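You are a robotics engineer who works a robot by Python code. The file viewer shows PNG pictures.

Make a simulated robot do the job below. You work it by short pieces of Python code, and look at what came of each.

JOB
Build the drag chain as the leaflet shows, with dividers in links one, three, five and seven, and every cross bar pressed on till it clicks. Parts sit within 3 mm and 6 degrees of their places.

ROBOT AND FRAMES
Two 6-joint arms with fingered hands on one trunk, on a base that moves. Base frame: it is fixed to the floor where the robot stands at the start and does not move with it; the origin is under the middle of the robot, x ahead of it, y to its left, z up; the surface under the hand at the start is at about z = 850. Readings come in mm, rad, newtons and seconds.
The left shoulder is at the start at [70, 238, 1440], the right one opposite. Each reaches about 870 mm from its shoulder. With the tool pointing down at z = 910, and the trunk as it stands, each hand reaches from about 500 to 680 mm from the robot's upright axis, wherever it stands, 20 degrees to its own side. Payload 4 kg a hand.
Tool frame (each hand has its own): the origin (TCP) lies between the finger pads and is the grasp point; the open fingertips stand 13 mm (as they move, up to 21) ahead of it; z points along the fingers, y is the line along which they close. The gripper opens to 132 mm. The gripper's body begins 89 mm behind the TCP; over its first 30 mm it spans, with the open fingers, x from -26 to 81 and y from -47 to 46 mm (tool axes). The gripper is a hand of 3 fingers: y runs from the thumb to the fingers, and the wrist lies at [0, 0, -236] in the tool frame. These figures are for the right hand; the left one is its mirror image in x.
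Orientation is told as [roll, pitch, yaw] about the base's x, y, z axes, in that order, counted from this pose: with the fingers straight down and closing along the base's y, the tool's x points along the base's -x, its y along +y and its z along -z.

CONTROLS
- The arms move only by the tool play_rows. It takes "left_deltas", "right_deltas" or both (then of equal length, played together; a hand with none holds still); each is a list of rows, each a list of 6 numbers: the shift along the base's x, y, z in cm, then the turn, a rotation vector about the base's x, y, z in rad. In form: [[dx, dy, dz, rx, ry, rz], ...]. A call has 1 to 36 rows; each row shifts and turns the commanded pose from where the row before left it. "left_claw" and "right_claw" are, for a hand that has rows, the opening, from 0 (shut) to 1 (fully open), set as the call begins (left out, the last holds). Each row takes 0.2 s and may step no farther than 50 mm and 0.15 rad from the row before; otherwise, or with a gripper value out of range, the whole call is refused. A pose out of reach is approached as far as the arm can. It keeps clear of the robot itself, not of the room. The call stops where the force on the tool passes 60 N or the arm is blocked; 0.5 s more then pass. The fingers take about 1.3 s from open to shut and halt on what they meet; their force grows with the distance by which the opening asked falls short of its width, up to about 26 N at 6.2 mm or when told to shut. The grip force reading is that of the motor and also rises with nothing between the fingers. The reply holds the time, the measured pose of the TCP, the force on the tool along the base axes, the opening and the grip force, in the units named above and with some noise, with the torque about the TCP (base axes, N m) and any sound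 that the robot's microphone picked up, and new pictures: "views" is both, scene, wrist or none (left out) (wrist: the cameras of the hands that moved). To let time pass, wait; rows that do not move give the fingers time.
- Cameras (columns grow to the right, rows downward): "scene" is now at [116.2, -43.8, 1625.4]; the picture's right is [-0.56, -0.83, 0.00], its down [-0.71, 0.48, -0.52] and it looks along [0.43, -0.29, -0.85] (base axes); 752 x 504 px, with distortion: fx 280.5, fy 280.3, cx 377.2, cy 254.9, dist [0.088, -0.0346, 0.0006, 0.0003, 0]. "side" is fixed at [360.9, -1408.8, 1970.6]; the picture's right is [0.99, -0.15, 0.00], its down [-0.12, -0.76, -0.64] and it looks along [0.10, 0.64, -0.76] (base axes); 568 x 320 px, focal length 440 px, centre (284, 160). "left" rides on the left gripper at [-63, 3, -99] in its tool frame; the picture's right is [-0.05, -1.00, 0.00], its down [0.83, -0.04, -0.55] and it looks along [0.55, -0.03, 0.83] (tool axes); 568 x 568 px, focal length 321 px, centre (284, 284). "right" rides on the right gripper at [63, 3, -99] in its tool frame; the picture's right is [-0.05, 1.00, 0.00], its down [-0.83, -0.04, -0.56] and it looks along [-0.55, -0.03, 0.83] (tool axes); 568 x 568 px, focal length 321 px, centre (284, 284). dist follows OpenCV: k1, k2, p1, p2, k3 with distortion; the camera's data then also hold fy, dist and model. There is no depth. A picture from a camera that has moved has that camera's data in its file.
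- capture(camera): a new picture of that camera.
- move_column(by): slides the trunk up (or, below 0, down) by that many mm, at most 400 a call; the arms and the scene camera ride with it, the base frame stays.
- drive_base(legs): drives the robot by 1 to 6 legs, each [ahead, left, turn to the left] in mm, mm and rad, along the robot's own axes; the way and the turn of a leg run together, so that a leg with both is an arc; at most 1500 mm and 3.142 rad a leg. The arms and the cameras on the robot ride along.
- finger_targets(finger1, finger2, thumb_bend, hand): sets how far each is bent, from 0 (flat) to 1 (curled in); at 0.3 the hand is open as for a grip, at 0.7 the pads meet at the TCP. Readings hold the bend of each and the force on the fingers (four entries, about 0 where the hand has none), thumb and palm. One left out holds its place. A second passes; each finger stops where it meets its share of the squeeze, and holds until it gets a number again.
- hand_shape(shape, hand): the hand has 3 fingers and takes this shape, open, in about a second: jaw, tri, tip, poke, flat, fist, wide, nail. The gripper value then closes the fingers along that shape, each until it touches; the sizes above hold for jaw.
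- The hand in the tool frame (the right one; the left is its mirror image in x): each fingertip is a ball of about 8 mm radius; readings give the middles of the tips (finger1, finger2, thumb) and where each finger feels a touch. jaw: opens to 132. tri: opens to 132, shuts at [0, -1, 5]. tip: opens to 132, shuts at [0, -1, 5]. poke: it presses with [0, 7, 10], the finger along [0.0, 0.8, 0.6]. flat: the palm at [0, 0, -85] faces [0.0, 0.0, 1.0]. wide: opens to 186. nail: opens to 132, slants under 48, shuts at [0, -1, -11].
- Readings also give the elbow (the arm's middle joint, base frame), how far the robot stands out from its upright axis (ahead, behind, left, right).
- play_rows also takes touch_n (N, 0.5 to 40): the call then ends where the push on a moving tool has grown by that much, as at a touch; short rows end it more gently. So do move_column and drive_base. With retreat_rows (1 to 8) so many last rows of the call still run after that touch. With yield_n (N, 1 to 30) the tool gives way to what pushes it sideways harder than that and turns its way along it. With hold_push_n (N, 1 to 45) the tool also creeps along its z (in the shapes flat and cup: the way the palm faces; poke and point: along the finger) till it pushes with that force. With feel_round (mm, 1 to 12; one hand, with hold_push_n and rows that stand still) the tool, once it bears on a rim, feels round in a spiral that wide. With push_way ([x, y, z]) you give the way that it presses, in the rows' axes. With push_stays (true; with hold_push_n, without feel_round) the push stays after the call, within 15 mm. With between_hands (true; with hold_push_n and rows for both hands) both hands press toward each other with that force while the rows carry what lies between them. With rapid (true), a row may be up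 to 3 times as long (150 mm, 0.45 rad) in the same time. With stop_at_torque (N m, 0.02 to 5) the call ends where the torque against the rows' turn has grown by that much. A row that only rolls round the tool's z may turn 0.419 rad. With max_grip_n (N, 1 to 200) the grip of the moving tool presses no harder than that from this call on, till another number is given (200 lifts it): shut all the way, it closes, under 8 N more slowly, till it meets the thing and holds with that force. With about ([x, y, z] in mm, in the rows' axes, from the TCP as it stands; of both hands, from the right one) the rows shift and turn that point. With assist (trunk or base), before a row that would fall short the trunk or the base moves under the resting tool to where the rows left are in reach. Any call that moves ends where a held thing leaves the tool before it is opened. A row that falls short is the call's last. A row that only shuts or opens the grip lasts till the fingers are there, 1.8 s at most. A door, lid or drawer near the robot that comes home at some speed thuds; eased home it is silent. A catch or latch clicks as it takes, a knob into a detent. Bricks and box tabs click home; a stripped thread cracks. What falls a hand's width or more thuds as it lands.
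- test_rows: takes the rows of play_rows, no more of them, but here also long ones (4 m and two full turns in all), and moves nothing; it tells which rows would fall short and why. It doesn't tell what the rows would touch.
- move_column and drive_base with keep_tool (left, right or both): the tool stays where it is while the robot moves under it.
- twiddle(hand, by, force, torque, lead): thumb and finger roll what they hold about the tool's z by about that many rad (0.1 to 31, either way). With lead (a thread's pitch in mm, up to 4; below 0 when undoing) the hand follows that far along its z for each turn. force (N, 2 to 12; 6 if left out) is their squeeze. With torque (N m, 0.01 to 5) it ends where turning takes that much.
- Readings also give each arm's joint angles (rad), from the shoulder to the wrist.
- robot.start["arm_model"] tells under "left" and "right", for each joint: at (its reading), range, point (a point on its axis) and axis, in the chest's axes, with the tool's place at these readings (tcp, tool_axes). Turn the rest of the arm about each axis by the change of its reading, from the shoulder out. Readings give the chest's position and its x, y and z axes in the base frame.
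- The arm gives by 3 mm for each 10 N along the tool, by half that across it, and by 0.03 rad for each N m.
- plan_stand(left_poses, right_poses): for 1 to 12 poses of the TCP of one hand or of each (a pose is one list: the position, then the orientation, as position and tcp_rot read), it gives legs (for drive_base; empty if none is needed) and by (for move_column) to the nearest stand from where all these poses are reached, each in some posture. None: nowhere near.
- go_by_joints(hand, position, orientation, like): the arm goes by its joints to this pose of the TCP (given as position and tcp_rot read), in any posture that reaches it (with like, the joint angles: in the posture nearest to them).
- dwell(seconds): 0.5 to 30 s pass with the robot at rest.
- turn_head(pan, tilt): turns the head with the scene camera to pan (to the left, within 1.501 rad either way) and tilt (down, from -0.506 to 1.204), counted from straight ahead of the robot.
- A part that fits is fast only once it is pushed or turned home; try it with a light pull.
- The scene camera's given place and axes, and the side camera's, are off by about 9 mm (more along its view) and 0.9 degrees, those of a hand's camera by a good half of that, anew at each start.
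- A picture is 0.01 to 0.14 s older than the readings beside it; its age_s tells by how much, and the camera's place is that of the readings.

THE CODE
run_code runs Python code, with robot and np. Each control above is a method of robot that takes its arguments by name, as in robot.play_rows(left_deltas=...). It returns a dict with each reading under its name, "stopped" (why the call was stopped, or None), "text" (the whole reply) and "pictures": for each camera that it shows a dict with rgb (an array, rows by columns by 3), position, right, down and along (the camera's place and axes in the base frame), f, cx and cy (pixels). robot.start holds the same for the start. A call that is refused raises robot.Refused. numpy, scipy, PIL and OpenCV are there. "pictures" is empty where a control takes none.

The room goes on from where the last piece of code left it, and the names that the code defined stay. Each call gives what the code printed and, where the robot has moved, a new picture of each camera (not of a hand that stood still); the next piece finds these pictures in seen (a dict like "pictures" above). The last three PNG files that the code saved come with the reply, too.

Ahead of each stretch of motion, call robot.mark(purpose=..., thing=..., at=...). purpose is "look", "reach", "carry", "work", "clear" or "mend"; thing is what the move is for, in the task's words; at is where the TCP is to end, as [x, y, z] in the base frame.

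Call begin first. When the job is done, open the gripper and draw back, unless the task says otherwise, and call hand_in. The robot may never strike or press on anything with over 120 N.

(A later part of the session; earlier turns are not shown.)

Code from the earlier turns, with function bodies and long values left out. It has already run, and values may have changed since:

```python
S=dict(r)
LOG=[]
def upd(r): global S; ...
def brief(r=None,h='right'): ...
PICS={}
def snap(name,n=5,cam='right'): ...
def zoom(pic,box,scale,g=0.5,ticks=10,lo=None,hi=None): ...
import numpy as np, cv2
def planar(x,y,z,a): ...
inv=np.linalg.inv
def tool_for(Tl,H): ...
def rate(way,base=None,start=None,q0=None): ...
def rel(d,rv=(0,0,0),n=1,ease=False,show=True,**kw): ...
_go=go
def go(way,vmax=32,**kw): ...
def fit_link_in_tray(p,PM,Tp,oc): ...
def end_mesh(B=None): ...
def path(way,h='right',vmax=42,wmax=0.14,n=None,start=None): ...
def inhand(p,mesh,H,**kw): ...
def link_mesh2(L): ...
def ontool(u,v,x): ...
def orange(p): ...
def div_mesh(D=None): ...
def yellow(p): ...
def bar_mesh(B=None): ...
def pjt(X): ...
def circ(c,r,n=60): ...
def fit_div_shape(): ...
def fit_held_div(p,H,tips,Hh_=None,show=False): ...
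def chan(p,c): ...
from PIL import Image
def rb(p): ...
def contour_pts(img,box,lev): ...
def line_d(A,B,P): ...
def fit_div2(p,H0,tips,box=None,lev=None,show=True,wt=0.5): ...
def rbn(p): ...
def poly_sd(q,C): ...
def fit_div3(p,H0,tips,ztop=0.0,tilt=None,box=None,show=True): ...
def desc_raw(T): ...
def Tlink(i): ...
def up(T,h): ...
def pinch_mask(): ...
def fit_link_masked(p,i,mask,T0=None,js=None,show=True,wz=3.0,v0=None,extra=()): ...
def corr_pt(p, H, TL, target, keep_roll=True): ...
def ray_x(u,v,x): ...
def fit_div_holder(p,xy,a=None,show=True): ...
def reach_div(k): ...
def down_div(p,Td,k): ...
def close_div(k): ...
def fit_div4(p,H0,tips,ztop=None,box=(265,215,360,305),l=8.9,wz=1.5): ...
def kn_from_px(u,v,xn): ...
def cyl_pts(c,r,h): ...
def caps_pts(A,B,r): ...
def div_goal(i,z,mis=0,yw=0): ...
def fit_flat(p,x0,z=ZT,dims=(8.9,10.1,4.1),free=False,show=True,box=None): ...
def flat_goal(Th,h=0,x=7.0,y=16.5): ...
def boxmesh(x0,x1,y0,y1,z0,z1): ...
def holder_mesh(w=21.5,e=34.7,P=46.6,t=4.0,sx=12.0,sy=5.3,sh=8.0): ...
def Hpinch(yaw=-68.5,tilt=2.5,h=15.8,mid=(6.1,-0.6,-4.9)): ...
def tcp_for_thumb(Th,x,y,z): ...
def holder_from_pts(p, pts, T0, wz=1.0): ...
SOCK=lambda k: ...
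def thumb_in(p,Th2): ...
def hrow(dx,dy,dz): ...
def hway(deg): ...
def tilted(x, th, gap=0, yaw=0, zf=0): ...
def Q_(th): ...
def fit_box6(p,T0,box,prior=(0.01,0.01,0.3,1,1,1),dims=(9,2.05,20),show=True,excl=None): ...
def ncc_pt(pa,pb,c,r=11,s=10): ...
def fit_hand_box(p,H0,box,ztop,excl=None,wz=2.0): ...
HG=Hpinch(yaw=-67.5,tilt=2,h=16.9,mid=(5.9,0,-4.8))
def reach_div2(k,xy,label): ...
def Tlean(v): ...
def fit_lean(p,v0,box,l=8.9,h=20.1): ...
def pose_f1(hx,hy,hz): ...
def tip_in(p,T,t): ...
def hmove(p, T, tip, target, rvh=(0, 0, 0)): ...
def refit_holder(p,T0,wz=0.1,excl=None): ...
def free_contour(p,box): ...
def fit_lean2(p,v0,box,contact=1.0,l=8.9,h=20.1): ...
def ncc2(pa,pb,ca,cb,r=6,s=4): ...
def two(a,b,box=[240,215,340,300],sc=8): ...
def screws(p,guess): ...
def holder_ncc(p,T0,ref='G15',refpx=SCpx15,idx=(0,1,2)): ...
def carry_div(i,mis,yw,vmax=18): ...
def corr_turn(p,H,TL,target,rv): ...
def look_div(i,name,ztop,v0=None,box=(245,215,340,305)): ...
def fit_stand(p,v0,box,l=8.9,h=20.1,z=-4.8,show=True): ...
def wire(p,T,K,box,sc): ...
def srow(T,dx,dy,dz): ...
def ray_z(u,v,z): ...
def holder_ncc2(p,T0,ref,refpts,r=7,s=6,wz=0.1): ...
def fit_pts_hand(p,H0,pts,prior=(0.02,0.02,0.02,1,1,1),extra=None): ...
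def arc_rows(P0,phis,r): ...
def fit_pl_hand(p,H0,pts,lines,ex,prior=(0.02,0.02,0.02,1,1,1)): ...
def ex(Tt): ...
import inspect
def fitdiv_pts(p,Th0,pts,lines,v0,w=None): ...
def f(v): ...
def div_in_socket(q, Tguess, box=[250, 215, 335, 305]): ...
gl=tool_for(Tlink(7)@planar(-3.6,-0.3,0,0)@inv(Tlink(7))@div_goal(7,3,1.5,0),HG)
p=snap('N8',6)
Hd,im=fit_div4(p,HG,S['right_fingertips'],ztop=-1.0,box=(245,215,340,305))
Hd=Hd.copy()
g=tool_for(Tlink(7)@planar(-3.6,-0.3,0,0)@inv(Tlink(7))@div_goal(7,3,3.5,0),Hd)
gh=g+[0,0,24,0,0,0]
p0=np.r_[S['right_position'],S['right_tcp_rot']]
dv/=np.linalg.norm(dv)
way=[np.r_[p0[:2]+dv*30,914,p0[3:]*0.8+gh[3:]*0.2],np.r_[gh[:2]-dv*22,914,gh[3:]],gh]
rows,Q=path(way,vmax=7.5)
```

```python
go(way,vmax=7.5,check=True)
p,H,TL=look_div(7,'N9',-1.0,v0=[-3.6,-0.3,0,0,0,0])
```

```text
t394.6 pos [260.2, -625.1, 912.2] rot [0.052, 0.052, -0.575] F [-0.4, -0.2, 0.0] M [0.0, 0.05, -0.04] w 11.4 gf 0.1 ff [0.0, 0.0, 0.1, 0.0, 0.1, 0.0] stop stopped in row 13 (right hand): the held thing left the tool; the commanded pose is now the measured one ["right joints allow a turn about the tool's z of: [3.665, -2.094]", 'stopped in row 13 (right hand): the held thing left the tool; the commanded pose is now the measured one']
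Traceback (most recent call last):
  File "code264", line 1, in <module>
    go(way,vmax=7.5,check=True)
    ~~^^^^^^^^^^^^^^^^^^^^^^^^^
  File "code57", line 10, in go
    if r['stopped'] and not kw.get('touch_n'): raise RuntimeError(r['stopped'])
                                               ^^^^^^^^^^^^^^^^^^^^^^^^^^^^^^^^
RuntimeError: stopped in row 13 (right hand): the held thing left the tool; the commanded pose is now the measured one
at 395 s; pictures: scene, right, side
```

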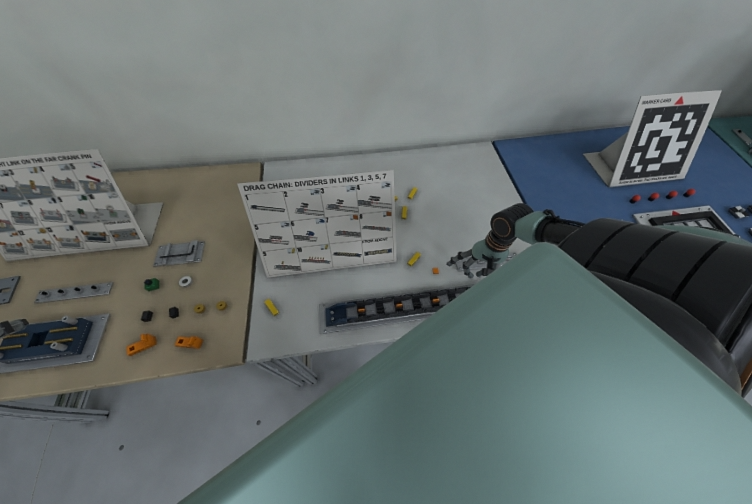

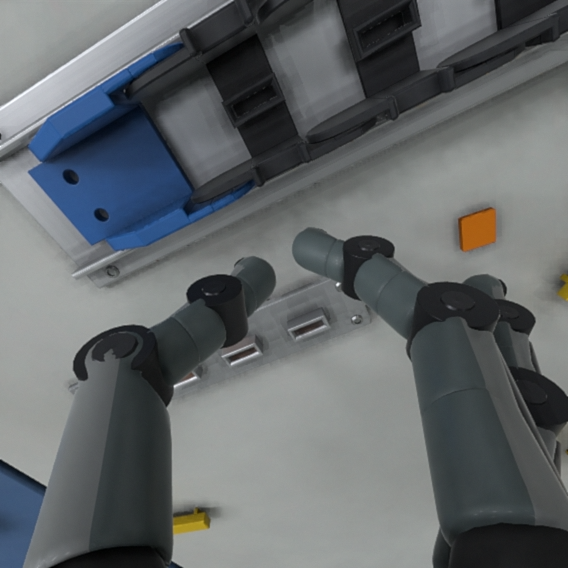

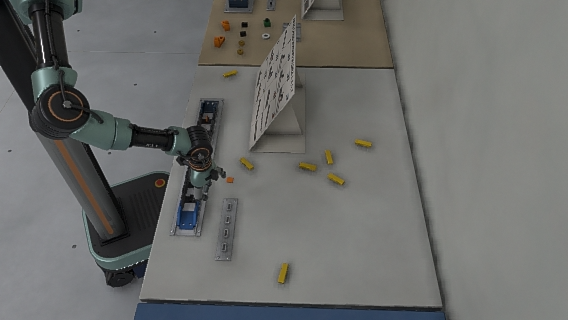

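```python
import linecache
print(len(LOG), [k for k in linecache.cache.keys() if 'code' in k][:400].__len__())
last=None
for i,s in enumerate(LOG):
    if s['clock']<200: continue
    print(i,'%.1f'%s['clock'],s.get('right_shape'),s['right_position'],s['right_tcp_rot'],s.get('right_bend'),s['right_fingertips'],[s['right_finger forces'][j] for j in (0,1,4)],(s['stopped'] or '')[-70:-40])
```

```text
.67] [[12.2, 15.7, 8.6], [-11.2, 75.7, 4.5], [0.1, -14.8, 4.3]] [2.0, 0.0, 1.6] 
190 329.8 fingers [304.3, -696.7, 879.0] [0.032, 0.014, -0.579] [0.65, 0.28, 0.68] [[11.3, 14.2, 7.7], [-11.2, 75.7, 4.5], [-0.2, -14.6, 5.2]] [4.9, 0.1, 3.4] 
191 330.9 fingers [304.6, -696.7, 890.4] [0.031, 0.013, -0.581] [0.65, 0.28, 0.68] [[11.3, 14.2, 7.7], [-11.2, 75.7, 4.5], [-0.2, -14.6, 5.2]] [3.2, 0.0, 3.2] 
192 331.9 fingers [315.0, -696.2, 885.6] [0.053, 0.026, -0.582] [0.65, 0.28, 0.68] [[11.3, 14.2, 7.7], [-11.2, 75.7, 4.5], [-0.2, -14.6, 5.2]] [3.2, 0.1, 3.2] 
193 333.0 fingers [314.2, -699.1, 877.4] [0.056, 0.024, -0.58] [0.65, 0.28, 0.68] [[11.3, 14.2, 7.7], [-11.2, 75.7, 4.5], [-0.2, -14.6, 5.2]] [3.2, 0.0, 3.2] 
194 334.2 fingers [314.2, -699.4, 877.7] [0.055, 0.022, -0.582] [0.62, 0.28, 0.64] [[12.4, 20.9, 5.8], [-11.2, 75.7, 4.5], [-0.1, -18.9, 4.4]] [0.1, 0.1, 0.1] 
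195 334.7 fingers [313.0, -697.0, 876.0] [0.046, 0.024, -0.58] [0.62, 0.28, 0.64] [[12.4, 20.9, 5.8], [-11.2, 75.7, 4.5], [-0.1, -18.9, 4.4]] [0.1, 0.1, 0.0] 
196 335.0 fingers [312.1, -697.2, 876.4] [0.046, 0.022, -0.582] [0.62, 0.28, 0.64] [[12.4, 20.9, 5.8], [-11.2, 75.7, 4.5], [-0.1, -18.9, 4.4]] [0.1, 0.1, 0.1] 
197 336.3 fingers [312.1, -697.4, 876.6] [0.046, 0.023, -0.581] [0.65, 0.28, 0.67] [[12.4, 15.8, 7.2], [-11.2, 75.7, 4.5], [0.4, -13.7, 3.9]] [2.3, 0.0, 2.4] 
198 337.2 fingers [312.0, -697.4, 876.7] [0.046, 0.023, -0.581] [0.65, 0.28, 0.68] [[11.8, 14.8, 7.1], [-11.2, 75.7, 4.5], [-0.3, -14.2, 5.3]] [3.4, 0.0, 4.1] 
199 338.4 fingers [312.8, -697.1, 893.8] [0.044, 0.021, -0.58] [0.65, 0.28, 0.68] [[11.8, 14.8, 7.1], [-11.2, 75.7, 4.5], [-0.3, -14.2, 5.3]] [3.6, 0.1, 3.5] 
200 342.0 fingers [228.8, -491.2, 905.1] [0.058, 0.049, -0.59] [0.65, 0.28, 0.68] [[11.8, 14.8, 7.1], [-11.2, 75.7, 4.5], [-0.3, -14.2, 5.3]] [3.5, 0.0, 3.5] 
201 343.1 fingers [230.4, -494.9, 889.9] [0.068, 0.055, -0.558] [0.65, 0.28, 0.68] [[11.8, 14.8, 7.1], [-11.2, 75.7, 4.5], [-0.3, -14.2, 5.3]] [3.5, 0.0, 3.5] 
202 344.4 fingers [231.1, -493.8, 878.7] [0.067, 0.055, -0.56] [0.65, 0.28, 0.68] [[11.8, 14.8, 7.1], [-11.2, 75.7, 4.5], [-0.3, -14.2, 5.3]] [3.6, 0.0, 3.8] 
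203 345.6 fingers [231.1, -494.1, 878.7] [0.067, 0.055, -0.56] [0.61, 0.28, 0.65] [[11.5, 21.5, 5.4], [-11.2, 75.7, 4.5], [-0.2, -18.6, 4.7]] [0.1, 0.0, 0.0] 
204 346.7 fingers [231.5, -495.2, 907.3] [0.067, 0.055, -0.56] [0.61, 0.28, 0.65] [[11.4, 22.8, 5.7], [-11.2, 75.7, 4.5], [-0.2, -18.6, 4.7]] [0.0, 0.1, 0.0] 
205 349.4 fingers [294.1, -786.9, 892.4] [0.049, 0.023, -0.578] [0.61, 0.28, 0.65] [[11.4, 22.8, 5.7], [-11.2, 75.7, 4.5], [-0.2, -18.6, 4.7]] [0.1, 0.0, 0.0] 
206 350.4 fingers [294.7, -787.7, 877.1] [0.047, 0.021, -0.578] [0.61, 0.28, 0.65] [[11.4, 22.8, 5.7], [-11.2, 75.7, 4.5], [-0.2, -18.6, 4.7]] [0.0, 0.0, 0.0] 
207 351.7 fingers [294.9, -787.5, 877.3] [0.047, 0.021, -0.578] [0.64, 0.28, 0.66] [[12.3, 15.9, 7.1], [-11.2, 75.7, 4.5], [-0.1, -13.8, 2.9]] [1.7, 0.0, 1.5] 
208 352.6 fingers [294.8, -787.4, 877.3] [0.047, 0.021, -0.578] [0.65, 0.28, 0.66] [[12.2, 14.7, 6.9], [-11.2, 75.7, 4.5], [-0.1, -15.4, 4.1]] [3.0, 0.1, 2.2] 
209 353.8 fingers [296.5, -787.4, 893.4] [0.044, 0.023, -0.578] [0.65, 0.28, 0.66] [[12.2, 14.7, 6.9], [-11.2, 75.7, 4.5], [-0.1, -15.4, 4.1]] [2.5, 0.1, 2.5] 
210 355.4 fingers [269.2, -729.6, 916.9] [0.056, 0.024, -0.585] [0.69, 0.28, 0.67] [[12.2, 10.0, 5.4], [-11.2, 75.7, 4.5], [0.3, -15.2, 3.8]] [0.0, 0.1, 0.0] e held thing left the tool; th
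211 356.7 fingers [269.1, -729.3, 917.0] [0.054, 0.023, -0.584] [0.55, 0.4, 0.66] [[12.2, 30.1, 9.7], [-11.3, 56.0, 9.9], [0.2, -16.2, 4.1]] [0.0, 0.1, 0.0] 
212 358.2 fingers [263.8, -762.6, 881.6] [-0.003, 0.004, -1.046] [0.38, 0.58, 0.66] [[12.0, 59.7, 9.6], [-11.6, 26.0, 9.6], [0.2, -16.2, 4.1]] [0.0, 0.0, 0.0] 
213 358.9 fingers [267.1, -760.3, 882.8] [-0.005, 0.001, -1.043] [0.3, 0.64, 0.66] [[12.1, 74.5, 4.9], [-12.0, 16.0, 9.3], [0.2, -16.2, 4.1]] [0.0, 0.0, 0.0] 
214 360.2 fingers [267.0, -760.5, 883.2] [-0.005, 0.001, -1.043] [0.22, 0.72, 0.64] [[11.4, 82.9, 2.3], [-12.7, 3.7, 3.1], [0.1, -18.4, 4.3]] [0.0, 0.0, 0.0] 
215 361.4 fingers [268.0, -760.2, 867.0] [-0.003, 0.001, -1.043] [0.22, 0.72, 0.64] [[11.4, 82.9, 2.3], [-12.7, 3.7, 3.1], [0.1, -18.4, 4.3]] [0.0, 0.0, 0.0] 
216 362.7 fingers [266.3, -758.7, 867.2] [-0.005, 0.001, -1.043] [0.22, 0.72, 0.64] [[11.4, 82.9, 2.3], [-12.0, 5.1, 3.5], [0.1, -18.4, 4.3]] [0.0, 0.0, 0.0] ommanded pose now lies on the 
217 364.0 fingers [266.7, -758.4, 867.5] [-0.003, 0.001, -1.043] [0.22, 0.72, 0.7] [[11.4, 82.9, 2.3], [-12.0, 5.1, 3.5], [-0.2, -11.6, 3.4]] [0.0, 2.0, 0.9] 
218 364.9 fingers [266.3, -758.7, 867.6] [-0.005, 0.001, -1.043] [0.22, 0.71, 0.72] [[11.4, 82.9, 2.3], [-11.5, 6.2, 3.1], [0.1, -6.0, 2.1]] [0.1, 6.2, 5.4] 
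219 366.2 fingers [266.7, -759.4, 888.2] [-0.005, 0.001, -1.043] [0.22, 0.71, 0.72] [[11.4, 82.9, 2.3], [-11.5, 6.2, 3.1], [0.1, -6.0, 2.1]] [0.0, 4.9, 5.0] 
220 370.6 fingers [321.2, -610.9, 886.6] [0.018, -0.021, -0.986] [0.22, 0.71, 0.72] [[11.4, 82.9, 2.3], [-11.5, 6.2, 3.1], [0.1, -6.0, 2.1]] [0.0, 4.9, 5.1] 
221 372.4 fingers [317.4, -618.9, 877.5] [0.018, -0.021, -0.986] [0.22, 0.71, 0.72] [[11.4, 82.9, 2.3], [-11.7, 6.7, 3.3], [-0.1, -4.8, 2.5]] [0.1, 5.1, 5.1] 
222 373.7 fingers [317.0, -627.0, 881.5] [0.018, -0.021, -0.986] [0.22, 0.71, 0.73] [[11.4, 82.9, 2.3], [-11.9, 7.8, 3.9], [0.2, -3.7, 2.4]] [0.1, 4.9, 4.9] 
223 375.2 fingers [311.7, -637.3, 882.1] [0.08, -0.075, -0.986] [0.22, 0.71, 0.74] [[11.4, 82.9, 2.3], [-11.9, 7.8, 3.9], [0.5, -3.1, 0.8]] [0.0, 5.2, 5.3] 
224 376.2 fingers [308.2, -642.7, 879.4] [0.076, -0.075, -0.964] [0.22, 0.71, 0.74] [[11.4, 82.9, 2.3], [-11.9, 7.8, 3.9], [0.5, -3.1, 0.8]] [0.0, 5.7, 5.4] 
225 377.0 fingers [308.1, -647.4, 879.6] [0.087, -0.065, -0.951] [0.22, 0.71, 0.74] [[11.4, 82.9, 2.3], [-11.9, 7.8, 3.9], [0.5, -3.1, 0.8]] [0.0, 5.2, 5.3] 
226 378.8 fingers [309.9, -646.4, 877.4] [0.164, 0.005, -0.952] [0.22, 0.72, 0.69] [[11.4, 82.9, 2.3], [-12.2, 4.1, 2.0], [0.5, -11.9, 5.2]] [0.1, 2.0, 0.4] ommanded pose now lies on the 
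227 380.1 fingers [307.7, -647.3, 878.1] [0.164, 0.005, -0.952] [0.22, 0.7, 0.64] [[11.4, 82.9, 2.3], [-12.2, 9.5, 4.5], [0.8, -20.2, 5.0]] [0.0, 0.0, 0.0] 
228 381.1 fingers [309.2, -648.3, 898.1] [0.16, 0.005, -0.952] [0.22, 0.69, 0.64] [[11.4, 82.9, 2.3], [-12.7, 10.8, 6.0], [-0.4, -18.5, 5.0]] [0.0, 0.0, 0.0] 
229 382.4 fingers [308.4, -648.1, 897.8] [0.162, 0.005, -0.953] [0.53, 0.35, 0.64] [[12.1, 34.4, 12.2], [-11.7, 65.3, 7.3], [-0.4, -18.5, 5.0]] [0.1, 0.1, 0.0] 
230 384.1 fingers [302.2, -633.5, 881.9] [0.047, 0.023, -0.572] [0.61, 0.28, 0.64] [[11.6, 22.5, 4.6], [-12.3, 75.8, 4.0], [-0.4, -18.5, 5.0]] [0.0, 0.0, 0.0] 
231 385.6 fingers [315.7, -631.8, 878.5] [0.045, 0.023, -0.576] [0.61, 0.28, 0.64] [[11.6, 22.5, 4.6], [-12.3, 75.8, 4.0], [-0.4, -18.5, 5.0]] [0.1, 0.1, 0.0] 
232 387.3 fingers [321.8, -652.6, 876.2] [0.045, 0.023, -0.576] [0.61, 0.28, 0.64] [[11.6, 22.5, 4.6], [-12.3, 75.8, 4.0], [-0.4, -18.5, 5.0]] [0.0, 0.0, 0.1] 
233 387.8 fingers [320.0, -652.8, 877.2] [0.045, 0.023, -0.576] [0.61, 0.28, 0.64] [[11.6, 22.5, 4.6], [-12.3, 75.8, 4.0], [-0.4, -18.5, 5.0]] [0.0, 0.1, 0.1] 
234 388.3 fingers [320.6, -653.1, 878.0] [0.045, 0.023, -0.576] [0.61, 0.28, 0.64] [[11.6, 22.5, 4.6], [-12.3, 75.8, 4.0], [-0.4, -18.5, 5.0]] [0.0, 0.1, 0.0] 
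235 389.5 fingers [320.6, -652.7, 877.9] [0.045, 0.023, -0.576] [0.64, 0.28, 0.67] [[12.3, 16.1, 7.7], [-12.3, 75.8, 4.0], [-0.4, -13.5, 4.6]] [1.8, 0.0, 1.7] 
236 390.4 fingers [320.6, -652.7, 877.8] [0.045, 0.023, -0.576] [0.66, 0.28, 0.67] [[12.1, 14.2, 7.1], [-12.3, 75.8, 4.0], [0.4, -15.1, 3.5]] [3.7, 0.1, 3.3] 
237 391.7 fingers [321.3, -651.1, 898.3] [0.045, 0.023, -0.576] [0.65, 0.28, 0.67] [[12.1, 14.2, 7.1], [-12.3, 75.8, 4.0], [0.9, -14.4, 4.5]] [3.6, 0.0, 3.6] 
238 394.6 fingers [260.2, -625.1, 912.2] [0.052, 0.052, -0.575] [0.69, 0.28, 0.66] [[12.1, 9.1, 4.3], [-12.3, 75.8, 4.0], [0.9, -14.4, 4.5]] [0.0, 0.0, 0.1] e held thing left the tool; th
at 395 s; pictures: none, as the robot has not moved
```

```python
def ll(a,b):
    for i in range(a,b):
        s=LOG[i]; t=np.round(s['right_fingertips']).astype(int).tolist()
        print(i,'%.0f'%s['clock'],s.get('right_shape')[:4],np.round(s['right_position']).astype(int).tolist(),np.round(s['right_tcp_rot'],2).tolist(),str(t).replace(' ',''),[s['right_finger forces'][j] for j in (0,1,4)],'LOST' if 'left the tool' in (s['stopped'] or '') else ('T' if s['stopped'] else ''))
sh=[(i,s['right_shape']) for i,s in enumerate(LOG) if i==0 or s['right_shape']!=LOG[i-1]['right_shape']]; print(sh)
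i0=[i for i,n in sh if n!='jaw'][0]
ll(i0-1,i0+75)
```

```text
[(0, 'jaw'), (85, 'tip'), (87, 'fingers'), (104, 'nail'), (115, 'fingers'), (125, 'nail'), (134, 'fingers'), (172, 'nail'), (173, 'fingers')]
84 179 jaw [314, -650, 927] [-0.0, -0.01, -0.19] [[12,47,5],[-12,47,5],[0,-48,4]] [0.0, 0.0, 0.0] 
85 180 tip [316, -650, 925] [0.0, -0.0, -0.19] [[12,71,5],[-12,72,5],[0,-75,4]] [0.0, 0.1, 0.0] 
86 183 tip [314, -648, 906] [-0.0, -0.0, -0.19] [[12,18,5],[-13,18,4],[1,-20,4]] [0.0, 0.0, 0.0] 
87 184 fing [314, -648, 907] [0.0, -0.0, -0.19] [[13,21,5],[-12,66,6],[0,-22,3]] [0.1, 0.1, 0.0] 
88 185 fing [322, -652, 895] [0.0, 0.01, -0.56] [[13,21,5],[-12,76,5],[0,-22,3]] [0.0, 0.1, 0.1] 
89 186 fing [321, -650, 876] [0.0, -0.0, -0.58] [[13,21,5],[-12,76,5],[0,-22,3]] [0.0, 0.1, 0.1] 
90 188 fing [319, -654, 877] [0.0, -0.0, -0.58] [[12,18,5],[-12,76,5],[0,-11,4]] [6.3, 0.0, 10.3] 
91 189 fing [320, -653, 899] [0.0, -0.0, -0.58] [[12,20,7],[-12,76,5],[0,-8,3]] [8.3, 0.0, 8.2] 
92 193 fing [269, -276, 900] [0.14, 0.07, -0.64] [[12,20,7],[-12,76,5],[0,-6,3]] [8.2, 0.0, 8.3] 
93 194 fing [268, -277, 889] [0.13, 0.08, -0.64] [[12,20,7],[-12,76,5],[0,-6,3]] [8.3, 0.0, 8.3] 
94 196 fing [268, -278, 878] [0.13, 0.07, -0.64] [[12,20,7],[-12,76,5],[0,-8,4]] [8.3, 0.0, 8.9] T
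95 197 fing [269, -276, 876] [0.14, 0.07, -0.64] [[12,27,5],[-12,76,5],[0,-16,4]] [0.1, 0.0, 0.0] 
96 198 fing [267, -276, 905] [0.14, 0.07, -0.64] [[12,28,5],[-12,76,5],[0,-16,4]] [0.0, 0.0, 0.0] 
97 202 fing [308, -706, 894] [0.12, 0.06, -0.61] [[12,28,5],[-12,76,5],[0,-16,4]] [0.0, 0.0, 0.0] 
98 203 fing [308, -702, 876] [0.12, 0.06, -0.61] [[12,28,5],[-12,76,5],[0,-16,4]] [0.1, 0.1, 0.0] 
99 204 fing [306, -703, 877] [0.12, 0.06, -0.62] [[12,22,7],[-12,76,5],[0,-7,3]] [5.9, 0.0, 7.9] 
100 206 fing [307, -701, 898] [0.12, 0.05, -0.62] [[13,24,7],[-12,76,5],[0,-3,2]] [6.7, 0.0, 6.4] 
101 206 fing [308, -701, 898] [0.12, 0.06, -0.61] [[13,24,7],[-12,76,5],[0,-3,2]] [6.7, 0.0, 6.5] 
102 209 fing [262, -459, 918] [0.23, 0.09, -0.67] [[12,13,5],[-12,76,5],[0,-6,4]] [0.0, 0.1, 0.1] LOST
103 211 fing [344, -537, 906] [0.0, 0.0, 0.44] [[12,13,5],[-12,76,5],[0,-6,4]] [0.1, 0.1, 0.0] 
104 212 nail [345, -537, 906] [0.0, 0.0, 0.44] [[12,72,6],[-12,74,6],[0,-73,5]] [0.0, 0.1, 0.0] 
105 214 nail [345, -537, 874] [0.0, 0.0, 0.44] [[12,24,-11],[-12,23,-11],[-1,-32,-11]] [0.0, 0.1, 0.0] 
106 215 nail [344, -532, 866] [0.0, 0.0, 0.44] [[12,22,-11],[-12,22,-11],[-1,-25,-12]] [0.0, 0.1, 0.0] 
107 216 nail [342, -535, 850] [0.0, 0.0, 0.44] [[12,22,-11],[-12,22,-11],[-1,-25,-12]] [0.0, 0.1, 0.0] 
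108 218 nail [345, -534, 846] [0.0, 0.0, 0.44] [[12,22,-11],[-12,22,-11],[-1,-25,-12]] [1.9, 1.1, 1.1] 
109 219 nail [345, -534, 846] [0.0, 0.0, 0.44] [[12,12,-11],[-11,12,-11],[0,-17,-12]] [2.4, 2.3, 5.0] 
110 220 nail [344, -536, 869] [0.0, 0.0, 0.44] [[12,12,-11],[-11,12,-11],[0,-17,-12]] [2.0, 2.0, 3.8] 
111 223 nail [304, -637, 865] [-0.01, -0.0, -0.18] [[12,12,-11],[-11,12,-11],[0,-17,-12]] [2.0, 1.8, 3.8] 
112 225 nail [301, -636, 853] [-0.0, 0.0, -0.19] [[12,12,-11],[-11,12,-11],[0,-17,-12]] [1.9, 1.8, 3.9] T
113 226 nail [301, -637, 852] [-0.0, 0.0, -0.19] [[12,21,-11],[-12,21,-11],[-1,-23,-12]] [0.0, 0.1, 0.0] 
114 228 nail [290, -622, 884] [0.05, 0.02, -0.56] [[12,21,-11],[-12,21,-11],[-1,-23,-12]] [0.0, 0.0, 0.0] 
115 229 fing [290, -622, 884] [0.04, 0.02, -0.56] [[12,16,-8],[-12,26,-8],[0,-16,-6]] [0.1, 0.0, 0.0] 
116 230 fing [290, -622, 884] [0.04, 0.02, -0.56] [[12,14,-7],[-13,27,-7],[0,-12,-6]] [0.1, 0.1, 0.1] 
117 230 fing [290, -622, 884] [0.04, 0.02, -0.56] [[12,17,-2],[-12,31,-4],[0,-7,-6]] [0.1, 0.1, 0.0] 
118 232 fing [290, -622, 884] [0.04, 0.02, -0.56] [[12,26,4],[-12,43,4],[0,-16,4]] [0.0, 0.0, 0.0] 
119 233 fing [290, -623, 865] [0.04, 0.02, -0.56] [[12,28,5],[-12,60,5],[0,-16,4]] [0.0, 0.0, 0.3] T
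120 235 fing [291, -623, 866] [0.04, 0.02, -0.56] [[12,28,5],[-12,74,5],[0,-14,5]] [0.0, 0.1, 2.9] T
121 236 fing [293, -623, 867] [0.05, 0.02, -0.56] [[12,28,5],[-12,76,4],[0,-16,4]] [0.1, 0.1, 1.5] 
122 237 fing [295, -624, 868] [0.04, 0.02, -0.56] [[12,28,5],[-12,76,4],[-1,-14,5]] [0.0, 0.0, 5.5] T
123 240 fing [296, -623, 879] [0.04, 0.02, -0.56] [[12,28,5],[-12,76,4],[0,-17,2]] [0.0, 0.0, 3.5] 
124 244 fing [302, -624, 886] [0.04, 0.01, -0.56] [[12,28,5],[-12,76,4],[0,-17,4]] [0.0, 0.0, 0.1] 
125 246 nail [332, -644, 884] [0.0, 0.0, -1.75] [[11,47,6],[-12,48,5],[0,-49,4]] [0.0, 0.0, 0.0] 
126 248 nail [329, -645, 863] [0.02, 0.0, -1.75] [[11,47,6],[-12,48,5],[0,-49,4]] [0.0, 0.0, 0.1] T
127 249 nail [332, -646, 865] [0.02, 0.0, -1.75] [[11,47,6],[-12,48,5],[1,-49,4]] [0.0, 0.0, 1.0] 
128 251 nail [336, -646, 876] [0.02, -0.0, -1.76] [[11,47,6],[-12,48,5],[1,-48,4]] [0.0, 0.1, 3.9] 
129 253 nail [343, -650, 882] [0.02, -0.0, -1.76] [[11,47,6],[-12,48,5],[1,-48,4]] [0.0, 0.1, 0.1] 
130 254 nail [345, -650, 881] [0.02, -0.0, -1.76] [[11,47,6],[-12,48,5],[0,-49,4]] [0.0, 0.1, 0.0] 
131 255 nail [346, -648, 882] [0.02, -0.0, -1.76] [[11,47,6],[-12,48,5],[0,-49,4]] [0.0, 0.0, 0.0] 
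132 256 nail [343, -648, 880] [0.02, -0.0, -1.76] [[11,47,6],[-12,48,5],[0,-49,4]] [0.0, 0.0, 0.1] 
133 257 nail [311, -639, 879] [0.02, -0.0, -1.76] [[11,47,6],[-12,48,5],[0,-49,4]] [0.0, 0.0, 0.1] 
134 258 fing [311, -639, 879] [0.02, -0.0, -1.76] [[12,28,6],[-11,25,6],[0,-19,5]] [0.0, 0.0, 0.0] 
135 259 fing [311, -639, 879] [0.02, -0.0, -1.76] [[12,15,5],[-12,14,5],[0,-16,4]] [0.0, 0.1, 0.1] 
136 260 fing [311, -640, 879] [0.02, -0.0, -1.76] [[12,15,5],[-12,14,5],[0,-16,4]] [0.0, 0.1, 0.0] 
137 260 fing [309, -641, 876] [0.02, -0.0, -1.76] [[12,15,5],[-12,14,5],[0,-16,4]] [0.1, 0.1, 0.0] 
138 262 fing [310, -640, 878] [0.02, -0.0, -1.75] [[12,6,3],[-12,13,6],[0,-11,5]] [2.4, 3.7, 3.8] 
139 263 fing [310, -641, 880] [0.02, -0.0, -1.76] [[12,9,4],[-12,7,3],[-1,-9,4]] [0.3, 1.2, 1.4] 
140 264 fing [309, -640, 880] [0.02, -0.0, -1.75] [[12,7,4],[-12,4,5],[0,-8,4]] [3.3, 2.1, 6.0] 
141 266 fing [310, -640, 890] [0.02, 0.0, -1.75] [[12,8,5],[-12,3,5],[0,-9,5]] [0.9, 0.1, 1.0] 
142 268 fing [312, -652, 889] [0.12, 0.05, -2.38] [[12,6,4],[-12,2,3],[0,-10,3]] [0.9, 0.0, 1.2] 
143 268 fing [313, -651, 886] [0.06, -0.0, -2.41] [[12,6,4],[-12,2,3],[0,-10,3]] [0.9, 0.0, 1.3] 
144 270 fing [313, -652, 880] [0.06, -0.0, -2.41] [[12,6,4],[-12,2,3],[0,-10,3]] [1.2, 0.0, 1.3] 
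145 271 fing [313, -652, 880] [0.06, -0.0, -2.41] [[12,22,5],[-12,27,11],[0,-18,4]] [0.0, 0.0, 0.0] 
146 275 fing [321, -653, 893] [0.03, 0.01, -0.55] [[13,24,5],[-12,75,4],[0,-18,4]] [0.0, 0.0, 0.0] 
147 276 fing [321, -652, 874] [0.03, 0.01, -0.55] [[13,24,5],[-12,75,4],[0,-18,4]] [0.0, 0.0, 0.0] 
148 276 fing [322, -653, 875] [0.03, 0.01, -0.55] [[13,24,5],[-12,75,4],[0,-18,4]] [0.0, 0.0, 0.1] 
149 278 fing [322, -653, 876] [0.03, 0.01, -0.55] [[12,17,7],[-12,75,4],[-1,-15,4]] [1.5, 0.0, 1.9] 
150 278 fing [322, -651, 877] [0.03, 0.01, -0.55] [[12,15,7],[-12,75,4],[-1,-17,4]] [1.7, 0.1, 0.5] 
151 279 fing [322, -651, 876] [0.03, 0.01, -0.55] [[12,15,7],[-12,75,4],[-1,-17,4]] [2.1, 0.0, 0.4] 
152 280 fing [321, -653, 874] [0.03, 0.01, -0.55] [[12,16,7],[-12,75,4],[-1,-14,4]] [2.1, 0.1, 1.0] 
153 281 fing [323, -652, 875] [0.03, 0.01, -0.55] [[12,14,7],[-12,75,4],[0,-16,4]] [1.5, 0.0, 0.5] LOST
154 282 fing [323, -652, 876] [0.03, 0.01, -0.55] [[12,14,7],[-12,75,4],[0,-14,5]] [3.1, 0.0, 3.0] 
155 284 fing [322, -652, 899] [0.03, 0.01, -0.55] [[12,14,7],[-12,75,4],[0,-15,5]] [3.0, 0.1, 3.0] 
156 287 fing [253, -380, 902] [0.03, 0.06, -0.59] [[12,14,7],[-12,75,4],[0,-15,5]] [2.9, 0.1, 2.9] 
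157 288 fing [253, -383, 889] [0.03, 0.06, -0.59] [[12,14,7],[-12,75,4],[0,-15,5]] [2.9, 0.0, 2.9] 
158 289 fing [251, -382, 879] [0.03, 0.06, -0.59] [[12,14,7],[-12,75,4],[0,-15,5]] [3.0, 0.0, 3.0] 
159 290 fing [252, -383, 878] [0.03, 0.06, -0.59] [[12,14,7],[-12,75,4],[0,-15,5]] [3.8, 0.1, 3.3]
at 395 s; pictures: none, as the robot has not moved
```

```python
ks=[k for k in linecache.cache.keys() if 'code' in k]; print(len(ks),ks[:5],ks[-5:]); print([k for k in PICS.keys()][-110:])
```

```text
268 ['code0', 'code1', 'code2', 'code3', 'code4'] ['code263', 'code264', 'code265', 'code266', 'code267']
['F8', 'F9', 'F10', 'F11', 'F12', 'F13', 'F14', 'F15', 'F16', 'F17', 'F18', 'F19', 'F20', 'F21', 'F22', 'F23', 'F24', 'F25', 'F26', 'F27', 'F28', 'F29', 'F30', 'F31', 'F32', 'F33', 'F34', 'F35', 'F36', 'F37', 'F38', 'F39', 'F40', 'F41', 'X1a', 'X1b', 'W0b', 'W0c', 'W0d', 'W0e', 'W0f', 'W0g', 'W0h', 'W0i', 'W0j', 'W0k', 'W0l', 'W2a', 'W2b', 'W2c', 'W2d', 'W2e', 'W2g', 'W2h', 'G4', 'G5', 'G6', 'G7', 'G8', 'G9', 'G10', 'G11', 'G12', 'G13', 'G14', 'G15', 'G16', 'G17', 'G18', 'G19', 'G20', 'G21', 'G22', 'G23', 'G24', 'G25', 'G26', 'G27', 'G28', 'G29', 'W3a', 'W3b', 'W3c', 'W3d', 'H1', 'H2', 'H3', 'H4', 'H5', 'H6', 'H7', 'H8', 'H9', 'H10', 'H11', 'H12', 'H13', 'H14', 'H15', 'H16', 'H17', 'N0', 'N1', 'N2', 'N3', 'N4', 'N5', 'N6', 'N7', 'N8']
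at 395 s; pictures: none, as the robot has not moved
```

```python
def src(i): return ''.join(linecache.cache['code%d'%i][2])
import re
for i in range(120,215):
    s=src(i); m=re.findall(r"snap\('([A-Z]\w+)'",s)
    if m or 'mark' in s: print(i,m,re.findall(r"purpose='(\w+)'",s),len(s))
```

```text
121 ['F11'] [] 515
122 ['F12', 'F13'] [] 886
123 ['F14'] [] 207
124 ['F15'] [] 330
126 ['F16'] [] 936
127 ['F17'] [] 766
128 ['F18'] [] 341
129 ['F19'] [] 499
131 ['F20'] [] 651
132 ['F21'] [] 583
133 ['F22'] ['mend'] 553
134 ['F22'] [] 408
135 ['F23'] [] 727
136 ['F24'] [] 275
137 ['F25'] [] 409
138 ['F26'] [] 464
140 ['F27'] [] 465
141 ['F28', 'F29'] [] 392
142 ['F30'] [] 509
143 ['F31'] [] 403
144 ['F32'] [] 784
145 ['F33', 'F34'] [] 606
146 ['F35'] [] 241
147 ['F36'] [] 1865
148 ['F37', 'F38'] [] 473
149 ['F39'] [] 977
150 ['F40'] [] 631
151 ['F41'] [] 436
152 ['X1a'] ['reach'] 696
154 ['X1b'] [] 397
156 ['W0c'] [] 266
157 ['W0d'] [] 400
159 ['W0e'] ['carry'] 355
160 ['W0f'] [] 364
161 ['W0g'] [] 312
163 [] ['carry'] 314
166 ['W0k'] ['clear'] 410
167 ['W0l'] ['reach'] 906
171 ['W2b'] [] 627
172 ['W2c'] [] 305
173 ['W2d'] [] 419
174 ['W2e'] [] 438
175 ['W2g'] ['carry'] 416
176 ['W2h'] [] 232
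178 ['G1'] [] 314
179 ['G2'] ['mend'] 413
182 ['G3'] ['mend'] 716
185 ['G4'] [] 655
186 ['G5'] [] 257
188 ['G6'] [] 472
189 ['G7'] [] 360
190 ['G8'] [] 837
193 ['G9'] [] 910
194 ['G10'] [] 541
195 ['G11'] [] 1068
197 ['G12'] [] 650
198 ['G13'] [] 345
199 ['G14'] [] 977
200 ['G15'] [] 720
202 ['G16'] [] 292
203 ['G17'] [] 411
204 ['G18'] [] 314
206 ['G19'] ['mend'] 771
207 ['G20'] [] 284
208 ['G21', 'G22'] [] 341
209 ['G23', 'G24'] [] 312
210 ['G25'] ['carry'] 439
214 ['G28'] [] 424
at 395 s; pictures: none, as the robot has not moved
```

```python
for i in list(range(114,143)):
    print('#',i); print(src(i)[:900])
def sheet(names,box=[170,170,400,340],sc=2,cols=4,fn='z.png'):
    ims=[]
    for k in names:
        im=zoom(PICS[k],box,sc,0.6,ticks=0).astype(np.uint8); cv2.putText(im,k,(5,20),0,0.7,(255,0,0),2); ims.append(im)
    while len(ims)%cols: ims.append(np.zeros_like(ims[0]))
    Image.fromarray(np.vstack([np.hstack(ims[i:i+cols]) for i in range(0,len(ims),cols)])).save(fn)
sheet(['F%d'%i for i in range(6,30) if 'F%d'%i in PICS][:20],box=[60,170,400,400],sc=1.4)
```

```text
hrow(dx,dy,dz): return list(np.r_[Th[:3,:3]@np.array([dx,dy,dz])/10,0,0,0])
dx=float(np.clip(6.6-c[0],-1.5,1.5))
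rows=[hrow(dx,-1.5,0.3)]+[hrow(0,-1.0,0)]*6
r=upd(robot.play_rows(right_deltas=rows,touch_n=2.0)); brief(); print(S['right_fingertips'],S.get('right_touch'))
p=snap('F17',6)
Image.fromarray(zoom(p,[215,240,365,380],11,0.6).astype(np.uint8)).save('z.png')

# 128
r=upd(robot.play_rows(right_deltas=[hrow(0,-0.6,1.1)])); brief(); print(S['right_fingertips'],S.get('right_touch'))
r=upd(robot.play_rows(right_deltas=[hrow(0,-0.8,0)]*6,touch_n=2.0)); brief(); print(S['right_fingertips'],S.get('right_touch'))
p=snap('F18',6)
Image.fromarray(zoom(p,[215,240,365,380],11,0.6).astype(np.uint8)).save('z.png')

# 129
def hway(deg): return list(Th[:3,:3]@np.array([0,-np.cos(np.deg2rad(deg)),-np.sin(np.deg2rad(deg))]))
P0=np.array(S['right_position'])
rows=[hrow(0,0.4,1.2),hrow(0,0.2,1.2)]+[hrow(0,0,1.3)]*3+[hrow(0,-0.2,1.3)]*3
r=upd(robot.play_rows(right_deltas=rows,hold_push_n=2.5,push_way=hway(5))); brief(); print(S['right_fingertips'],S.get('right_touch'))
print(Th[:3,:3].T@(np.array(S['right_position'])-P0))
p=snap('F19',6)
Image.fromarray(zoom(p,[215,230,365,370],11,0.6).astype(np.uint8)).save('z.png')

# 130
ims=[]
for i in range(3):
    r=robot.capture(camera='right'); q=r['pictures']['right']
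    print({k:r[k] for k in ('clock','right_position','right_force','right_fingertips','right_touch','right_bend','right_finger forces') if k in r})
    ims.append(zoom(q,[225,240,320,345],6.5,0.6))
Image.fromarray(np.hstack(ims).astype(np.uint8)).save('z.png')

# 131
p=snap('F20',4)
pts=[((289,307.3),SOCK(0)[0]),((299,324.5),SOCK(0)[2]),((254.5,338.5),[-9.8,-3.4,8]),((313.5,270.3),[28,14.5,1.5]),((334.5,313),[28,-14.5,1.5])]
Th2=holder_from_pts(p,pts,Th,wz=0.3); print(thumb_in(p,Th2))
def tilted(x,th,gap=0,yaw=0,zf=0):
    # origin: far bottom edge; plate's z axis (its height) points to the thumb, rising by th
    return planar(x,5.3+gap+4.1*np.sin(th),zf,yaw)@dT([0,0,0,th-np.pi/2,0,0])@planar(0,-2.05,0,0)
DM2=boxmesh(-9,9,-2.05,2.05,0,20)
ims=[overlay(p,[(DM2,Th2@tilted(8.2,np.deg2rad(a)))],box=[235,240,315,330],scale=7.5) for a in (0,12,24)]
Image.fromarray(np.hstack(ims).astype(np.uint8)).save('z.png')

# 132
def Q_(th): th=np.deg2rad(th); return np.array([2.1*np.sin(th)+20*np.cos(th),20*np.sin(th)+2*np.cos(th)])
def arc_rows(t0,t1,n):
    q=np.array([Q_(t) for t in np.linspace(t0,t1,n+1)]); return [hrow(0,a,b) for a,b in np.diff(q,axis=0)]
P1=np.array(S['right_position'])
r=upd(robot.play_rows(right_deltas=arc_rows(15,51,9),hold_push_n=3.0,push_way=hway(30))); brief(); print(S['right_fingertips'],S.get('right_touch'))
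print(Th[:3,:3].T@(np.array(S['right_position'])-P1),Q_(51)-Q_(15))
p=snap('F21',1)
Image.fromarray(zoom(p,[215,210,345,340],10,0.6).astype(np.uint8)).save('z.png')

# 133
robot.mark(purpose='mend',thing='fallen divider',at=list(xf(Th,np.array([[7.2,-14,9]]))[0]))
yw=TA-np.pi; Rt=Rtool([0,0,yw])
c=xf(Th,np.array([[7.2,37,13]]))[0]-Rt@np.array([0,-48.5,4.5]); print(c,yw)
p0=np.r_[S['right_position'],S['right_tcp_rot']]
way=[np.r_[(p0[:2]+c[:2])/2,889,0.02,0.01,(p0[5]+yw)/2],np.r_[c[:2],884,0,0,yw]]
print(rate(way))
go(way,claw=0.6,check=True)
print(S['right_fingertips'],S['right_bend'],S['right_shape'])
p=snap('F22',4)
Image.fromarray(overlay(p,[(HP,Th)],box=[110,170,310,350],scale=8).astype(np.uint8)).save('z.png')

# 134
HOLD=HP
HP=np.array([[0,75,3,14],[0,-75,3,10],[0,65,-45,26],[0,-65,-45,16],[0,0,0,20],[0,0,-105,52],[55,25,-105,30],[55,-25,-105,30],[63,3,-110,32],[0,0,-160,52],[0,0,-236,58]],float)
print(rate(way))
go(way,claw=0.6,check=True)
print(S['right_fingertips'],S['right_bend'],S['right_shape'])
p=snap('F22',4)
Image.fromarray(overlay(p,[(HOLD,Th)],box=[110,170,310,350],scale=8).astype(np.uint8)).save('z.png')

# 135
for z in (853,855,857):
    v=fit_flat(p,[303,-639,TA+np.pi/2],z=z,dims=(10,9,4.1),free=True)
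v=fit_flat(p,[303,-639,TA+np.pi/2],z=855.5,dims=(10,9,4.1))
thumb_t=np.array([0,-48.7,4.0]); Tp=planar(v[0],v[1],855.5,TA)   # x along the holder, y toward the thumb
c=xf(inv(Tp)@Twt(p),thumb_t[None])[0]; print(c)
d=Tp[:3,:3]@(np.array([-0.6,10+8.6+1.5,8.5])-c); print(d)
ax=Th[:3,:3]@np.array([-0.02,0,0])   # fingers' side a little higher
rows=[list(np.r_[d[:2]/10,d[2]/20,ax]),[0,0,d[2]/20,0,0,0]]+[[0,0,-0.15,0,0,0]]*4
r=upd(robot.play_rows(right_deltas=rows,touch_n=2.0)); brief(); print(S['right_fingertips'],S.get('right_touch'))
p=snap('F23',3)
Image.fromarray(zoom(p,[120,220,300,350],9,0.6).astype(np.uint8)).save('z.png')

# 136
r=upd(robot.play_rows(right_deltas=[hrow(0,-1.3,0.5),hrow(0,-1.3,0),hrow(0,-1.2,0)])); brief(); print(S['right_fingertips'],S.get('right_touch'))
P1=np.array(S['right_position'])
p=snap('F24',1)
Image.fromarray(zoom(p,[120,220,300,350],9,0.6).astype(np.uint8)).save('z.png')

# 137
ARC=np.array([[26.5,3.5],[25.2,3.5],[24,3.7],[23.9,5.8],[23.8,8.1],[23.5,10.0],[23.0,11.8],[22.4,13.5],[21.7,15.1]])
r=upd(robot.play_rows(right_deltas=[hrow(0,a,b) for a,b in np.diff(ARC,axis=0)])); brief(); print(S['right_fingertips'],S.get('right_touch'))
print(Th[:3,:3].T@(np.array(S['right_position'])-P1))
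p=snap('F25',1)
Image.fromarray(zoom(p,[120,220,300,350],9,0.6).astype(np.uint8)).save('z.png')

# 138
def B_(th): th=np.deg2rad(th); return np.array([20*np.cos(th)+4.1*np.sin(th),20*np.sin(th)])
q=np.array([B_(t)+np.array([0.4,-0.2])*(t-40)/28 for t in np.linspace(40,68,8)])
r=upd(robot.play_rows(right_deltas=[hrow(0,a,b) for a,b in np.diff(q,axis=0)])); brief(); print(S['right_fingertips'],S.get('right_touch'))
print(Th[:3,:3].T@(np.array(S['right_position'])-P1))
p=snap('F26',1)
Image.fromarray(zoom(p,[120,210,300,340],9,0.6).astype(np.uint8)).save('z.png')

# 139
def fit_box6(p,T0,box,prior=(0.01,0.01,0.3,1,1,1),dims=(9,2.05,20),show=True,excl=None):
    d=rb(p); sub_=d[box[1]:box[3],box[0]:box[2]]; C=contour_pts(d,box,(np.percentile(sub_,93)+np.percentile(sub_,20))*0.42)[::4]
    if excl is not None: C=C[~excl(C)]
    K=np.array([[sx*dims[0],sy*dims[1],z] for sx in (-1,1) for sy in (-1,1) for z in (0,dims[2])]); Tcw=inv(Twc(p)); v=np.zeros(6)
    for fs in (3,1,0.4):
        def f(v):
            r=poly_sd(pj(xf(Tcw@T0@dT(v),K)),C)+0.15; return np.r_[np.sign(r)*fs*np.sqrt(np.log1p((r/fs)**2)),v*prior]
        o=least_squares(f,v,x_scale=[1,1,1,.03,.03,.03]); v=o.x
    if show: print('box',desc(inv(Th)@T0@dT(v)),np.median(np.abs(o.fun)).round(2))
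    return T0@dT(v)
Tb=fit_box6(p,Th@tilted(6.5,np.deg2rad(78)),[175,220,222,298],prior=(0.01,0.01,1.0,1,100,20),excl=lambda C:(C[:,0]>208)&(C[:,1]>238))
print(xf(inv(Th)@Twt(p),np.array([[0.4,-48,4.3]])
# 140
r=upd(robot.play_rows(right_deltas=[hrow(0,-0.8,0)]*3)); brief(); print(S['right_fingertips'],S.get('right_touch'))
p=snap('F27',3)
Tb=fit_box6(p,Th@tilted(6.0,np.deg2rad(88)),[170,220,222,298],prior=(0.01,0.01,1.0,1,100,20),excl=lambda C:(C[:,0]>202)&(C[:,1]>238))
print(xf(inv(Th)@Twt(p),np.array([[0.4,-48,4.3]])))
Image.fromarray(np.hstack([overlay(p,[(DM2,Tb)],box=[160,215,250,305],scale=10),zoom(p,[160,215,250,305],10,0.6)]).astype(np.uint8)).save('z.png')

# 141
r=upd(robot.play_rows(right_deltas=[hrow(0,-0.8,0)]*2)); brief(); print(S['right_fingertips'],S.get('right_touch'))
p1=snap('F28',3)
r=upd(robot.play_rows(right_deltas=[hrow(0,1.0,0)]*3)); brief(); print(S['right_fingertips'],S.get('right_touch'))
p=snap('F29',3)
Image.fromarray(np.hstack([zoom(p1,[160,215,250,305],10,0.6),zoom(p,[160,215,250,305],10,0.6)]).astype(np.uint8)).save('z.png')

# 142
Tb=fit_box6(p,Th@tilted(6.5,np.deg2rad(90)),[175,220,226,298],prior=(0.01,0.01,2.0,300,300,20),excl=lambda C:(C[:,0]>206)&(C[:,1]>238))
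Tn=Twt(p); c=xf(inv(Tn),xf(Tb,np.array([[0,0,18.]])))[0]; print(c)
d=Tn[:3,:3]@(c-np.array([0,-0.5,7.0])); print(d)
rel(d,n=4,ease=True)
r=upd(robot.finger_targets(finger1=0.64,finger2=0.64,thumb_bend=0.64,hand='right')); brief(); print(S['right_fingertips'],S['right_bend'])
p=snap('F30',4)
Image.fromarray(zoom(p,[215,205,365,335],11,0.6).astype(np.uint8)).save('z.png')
at 395 s; pictures: z.png
```

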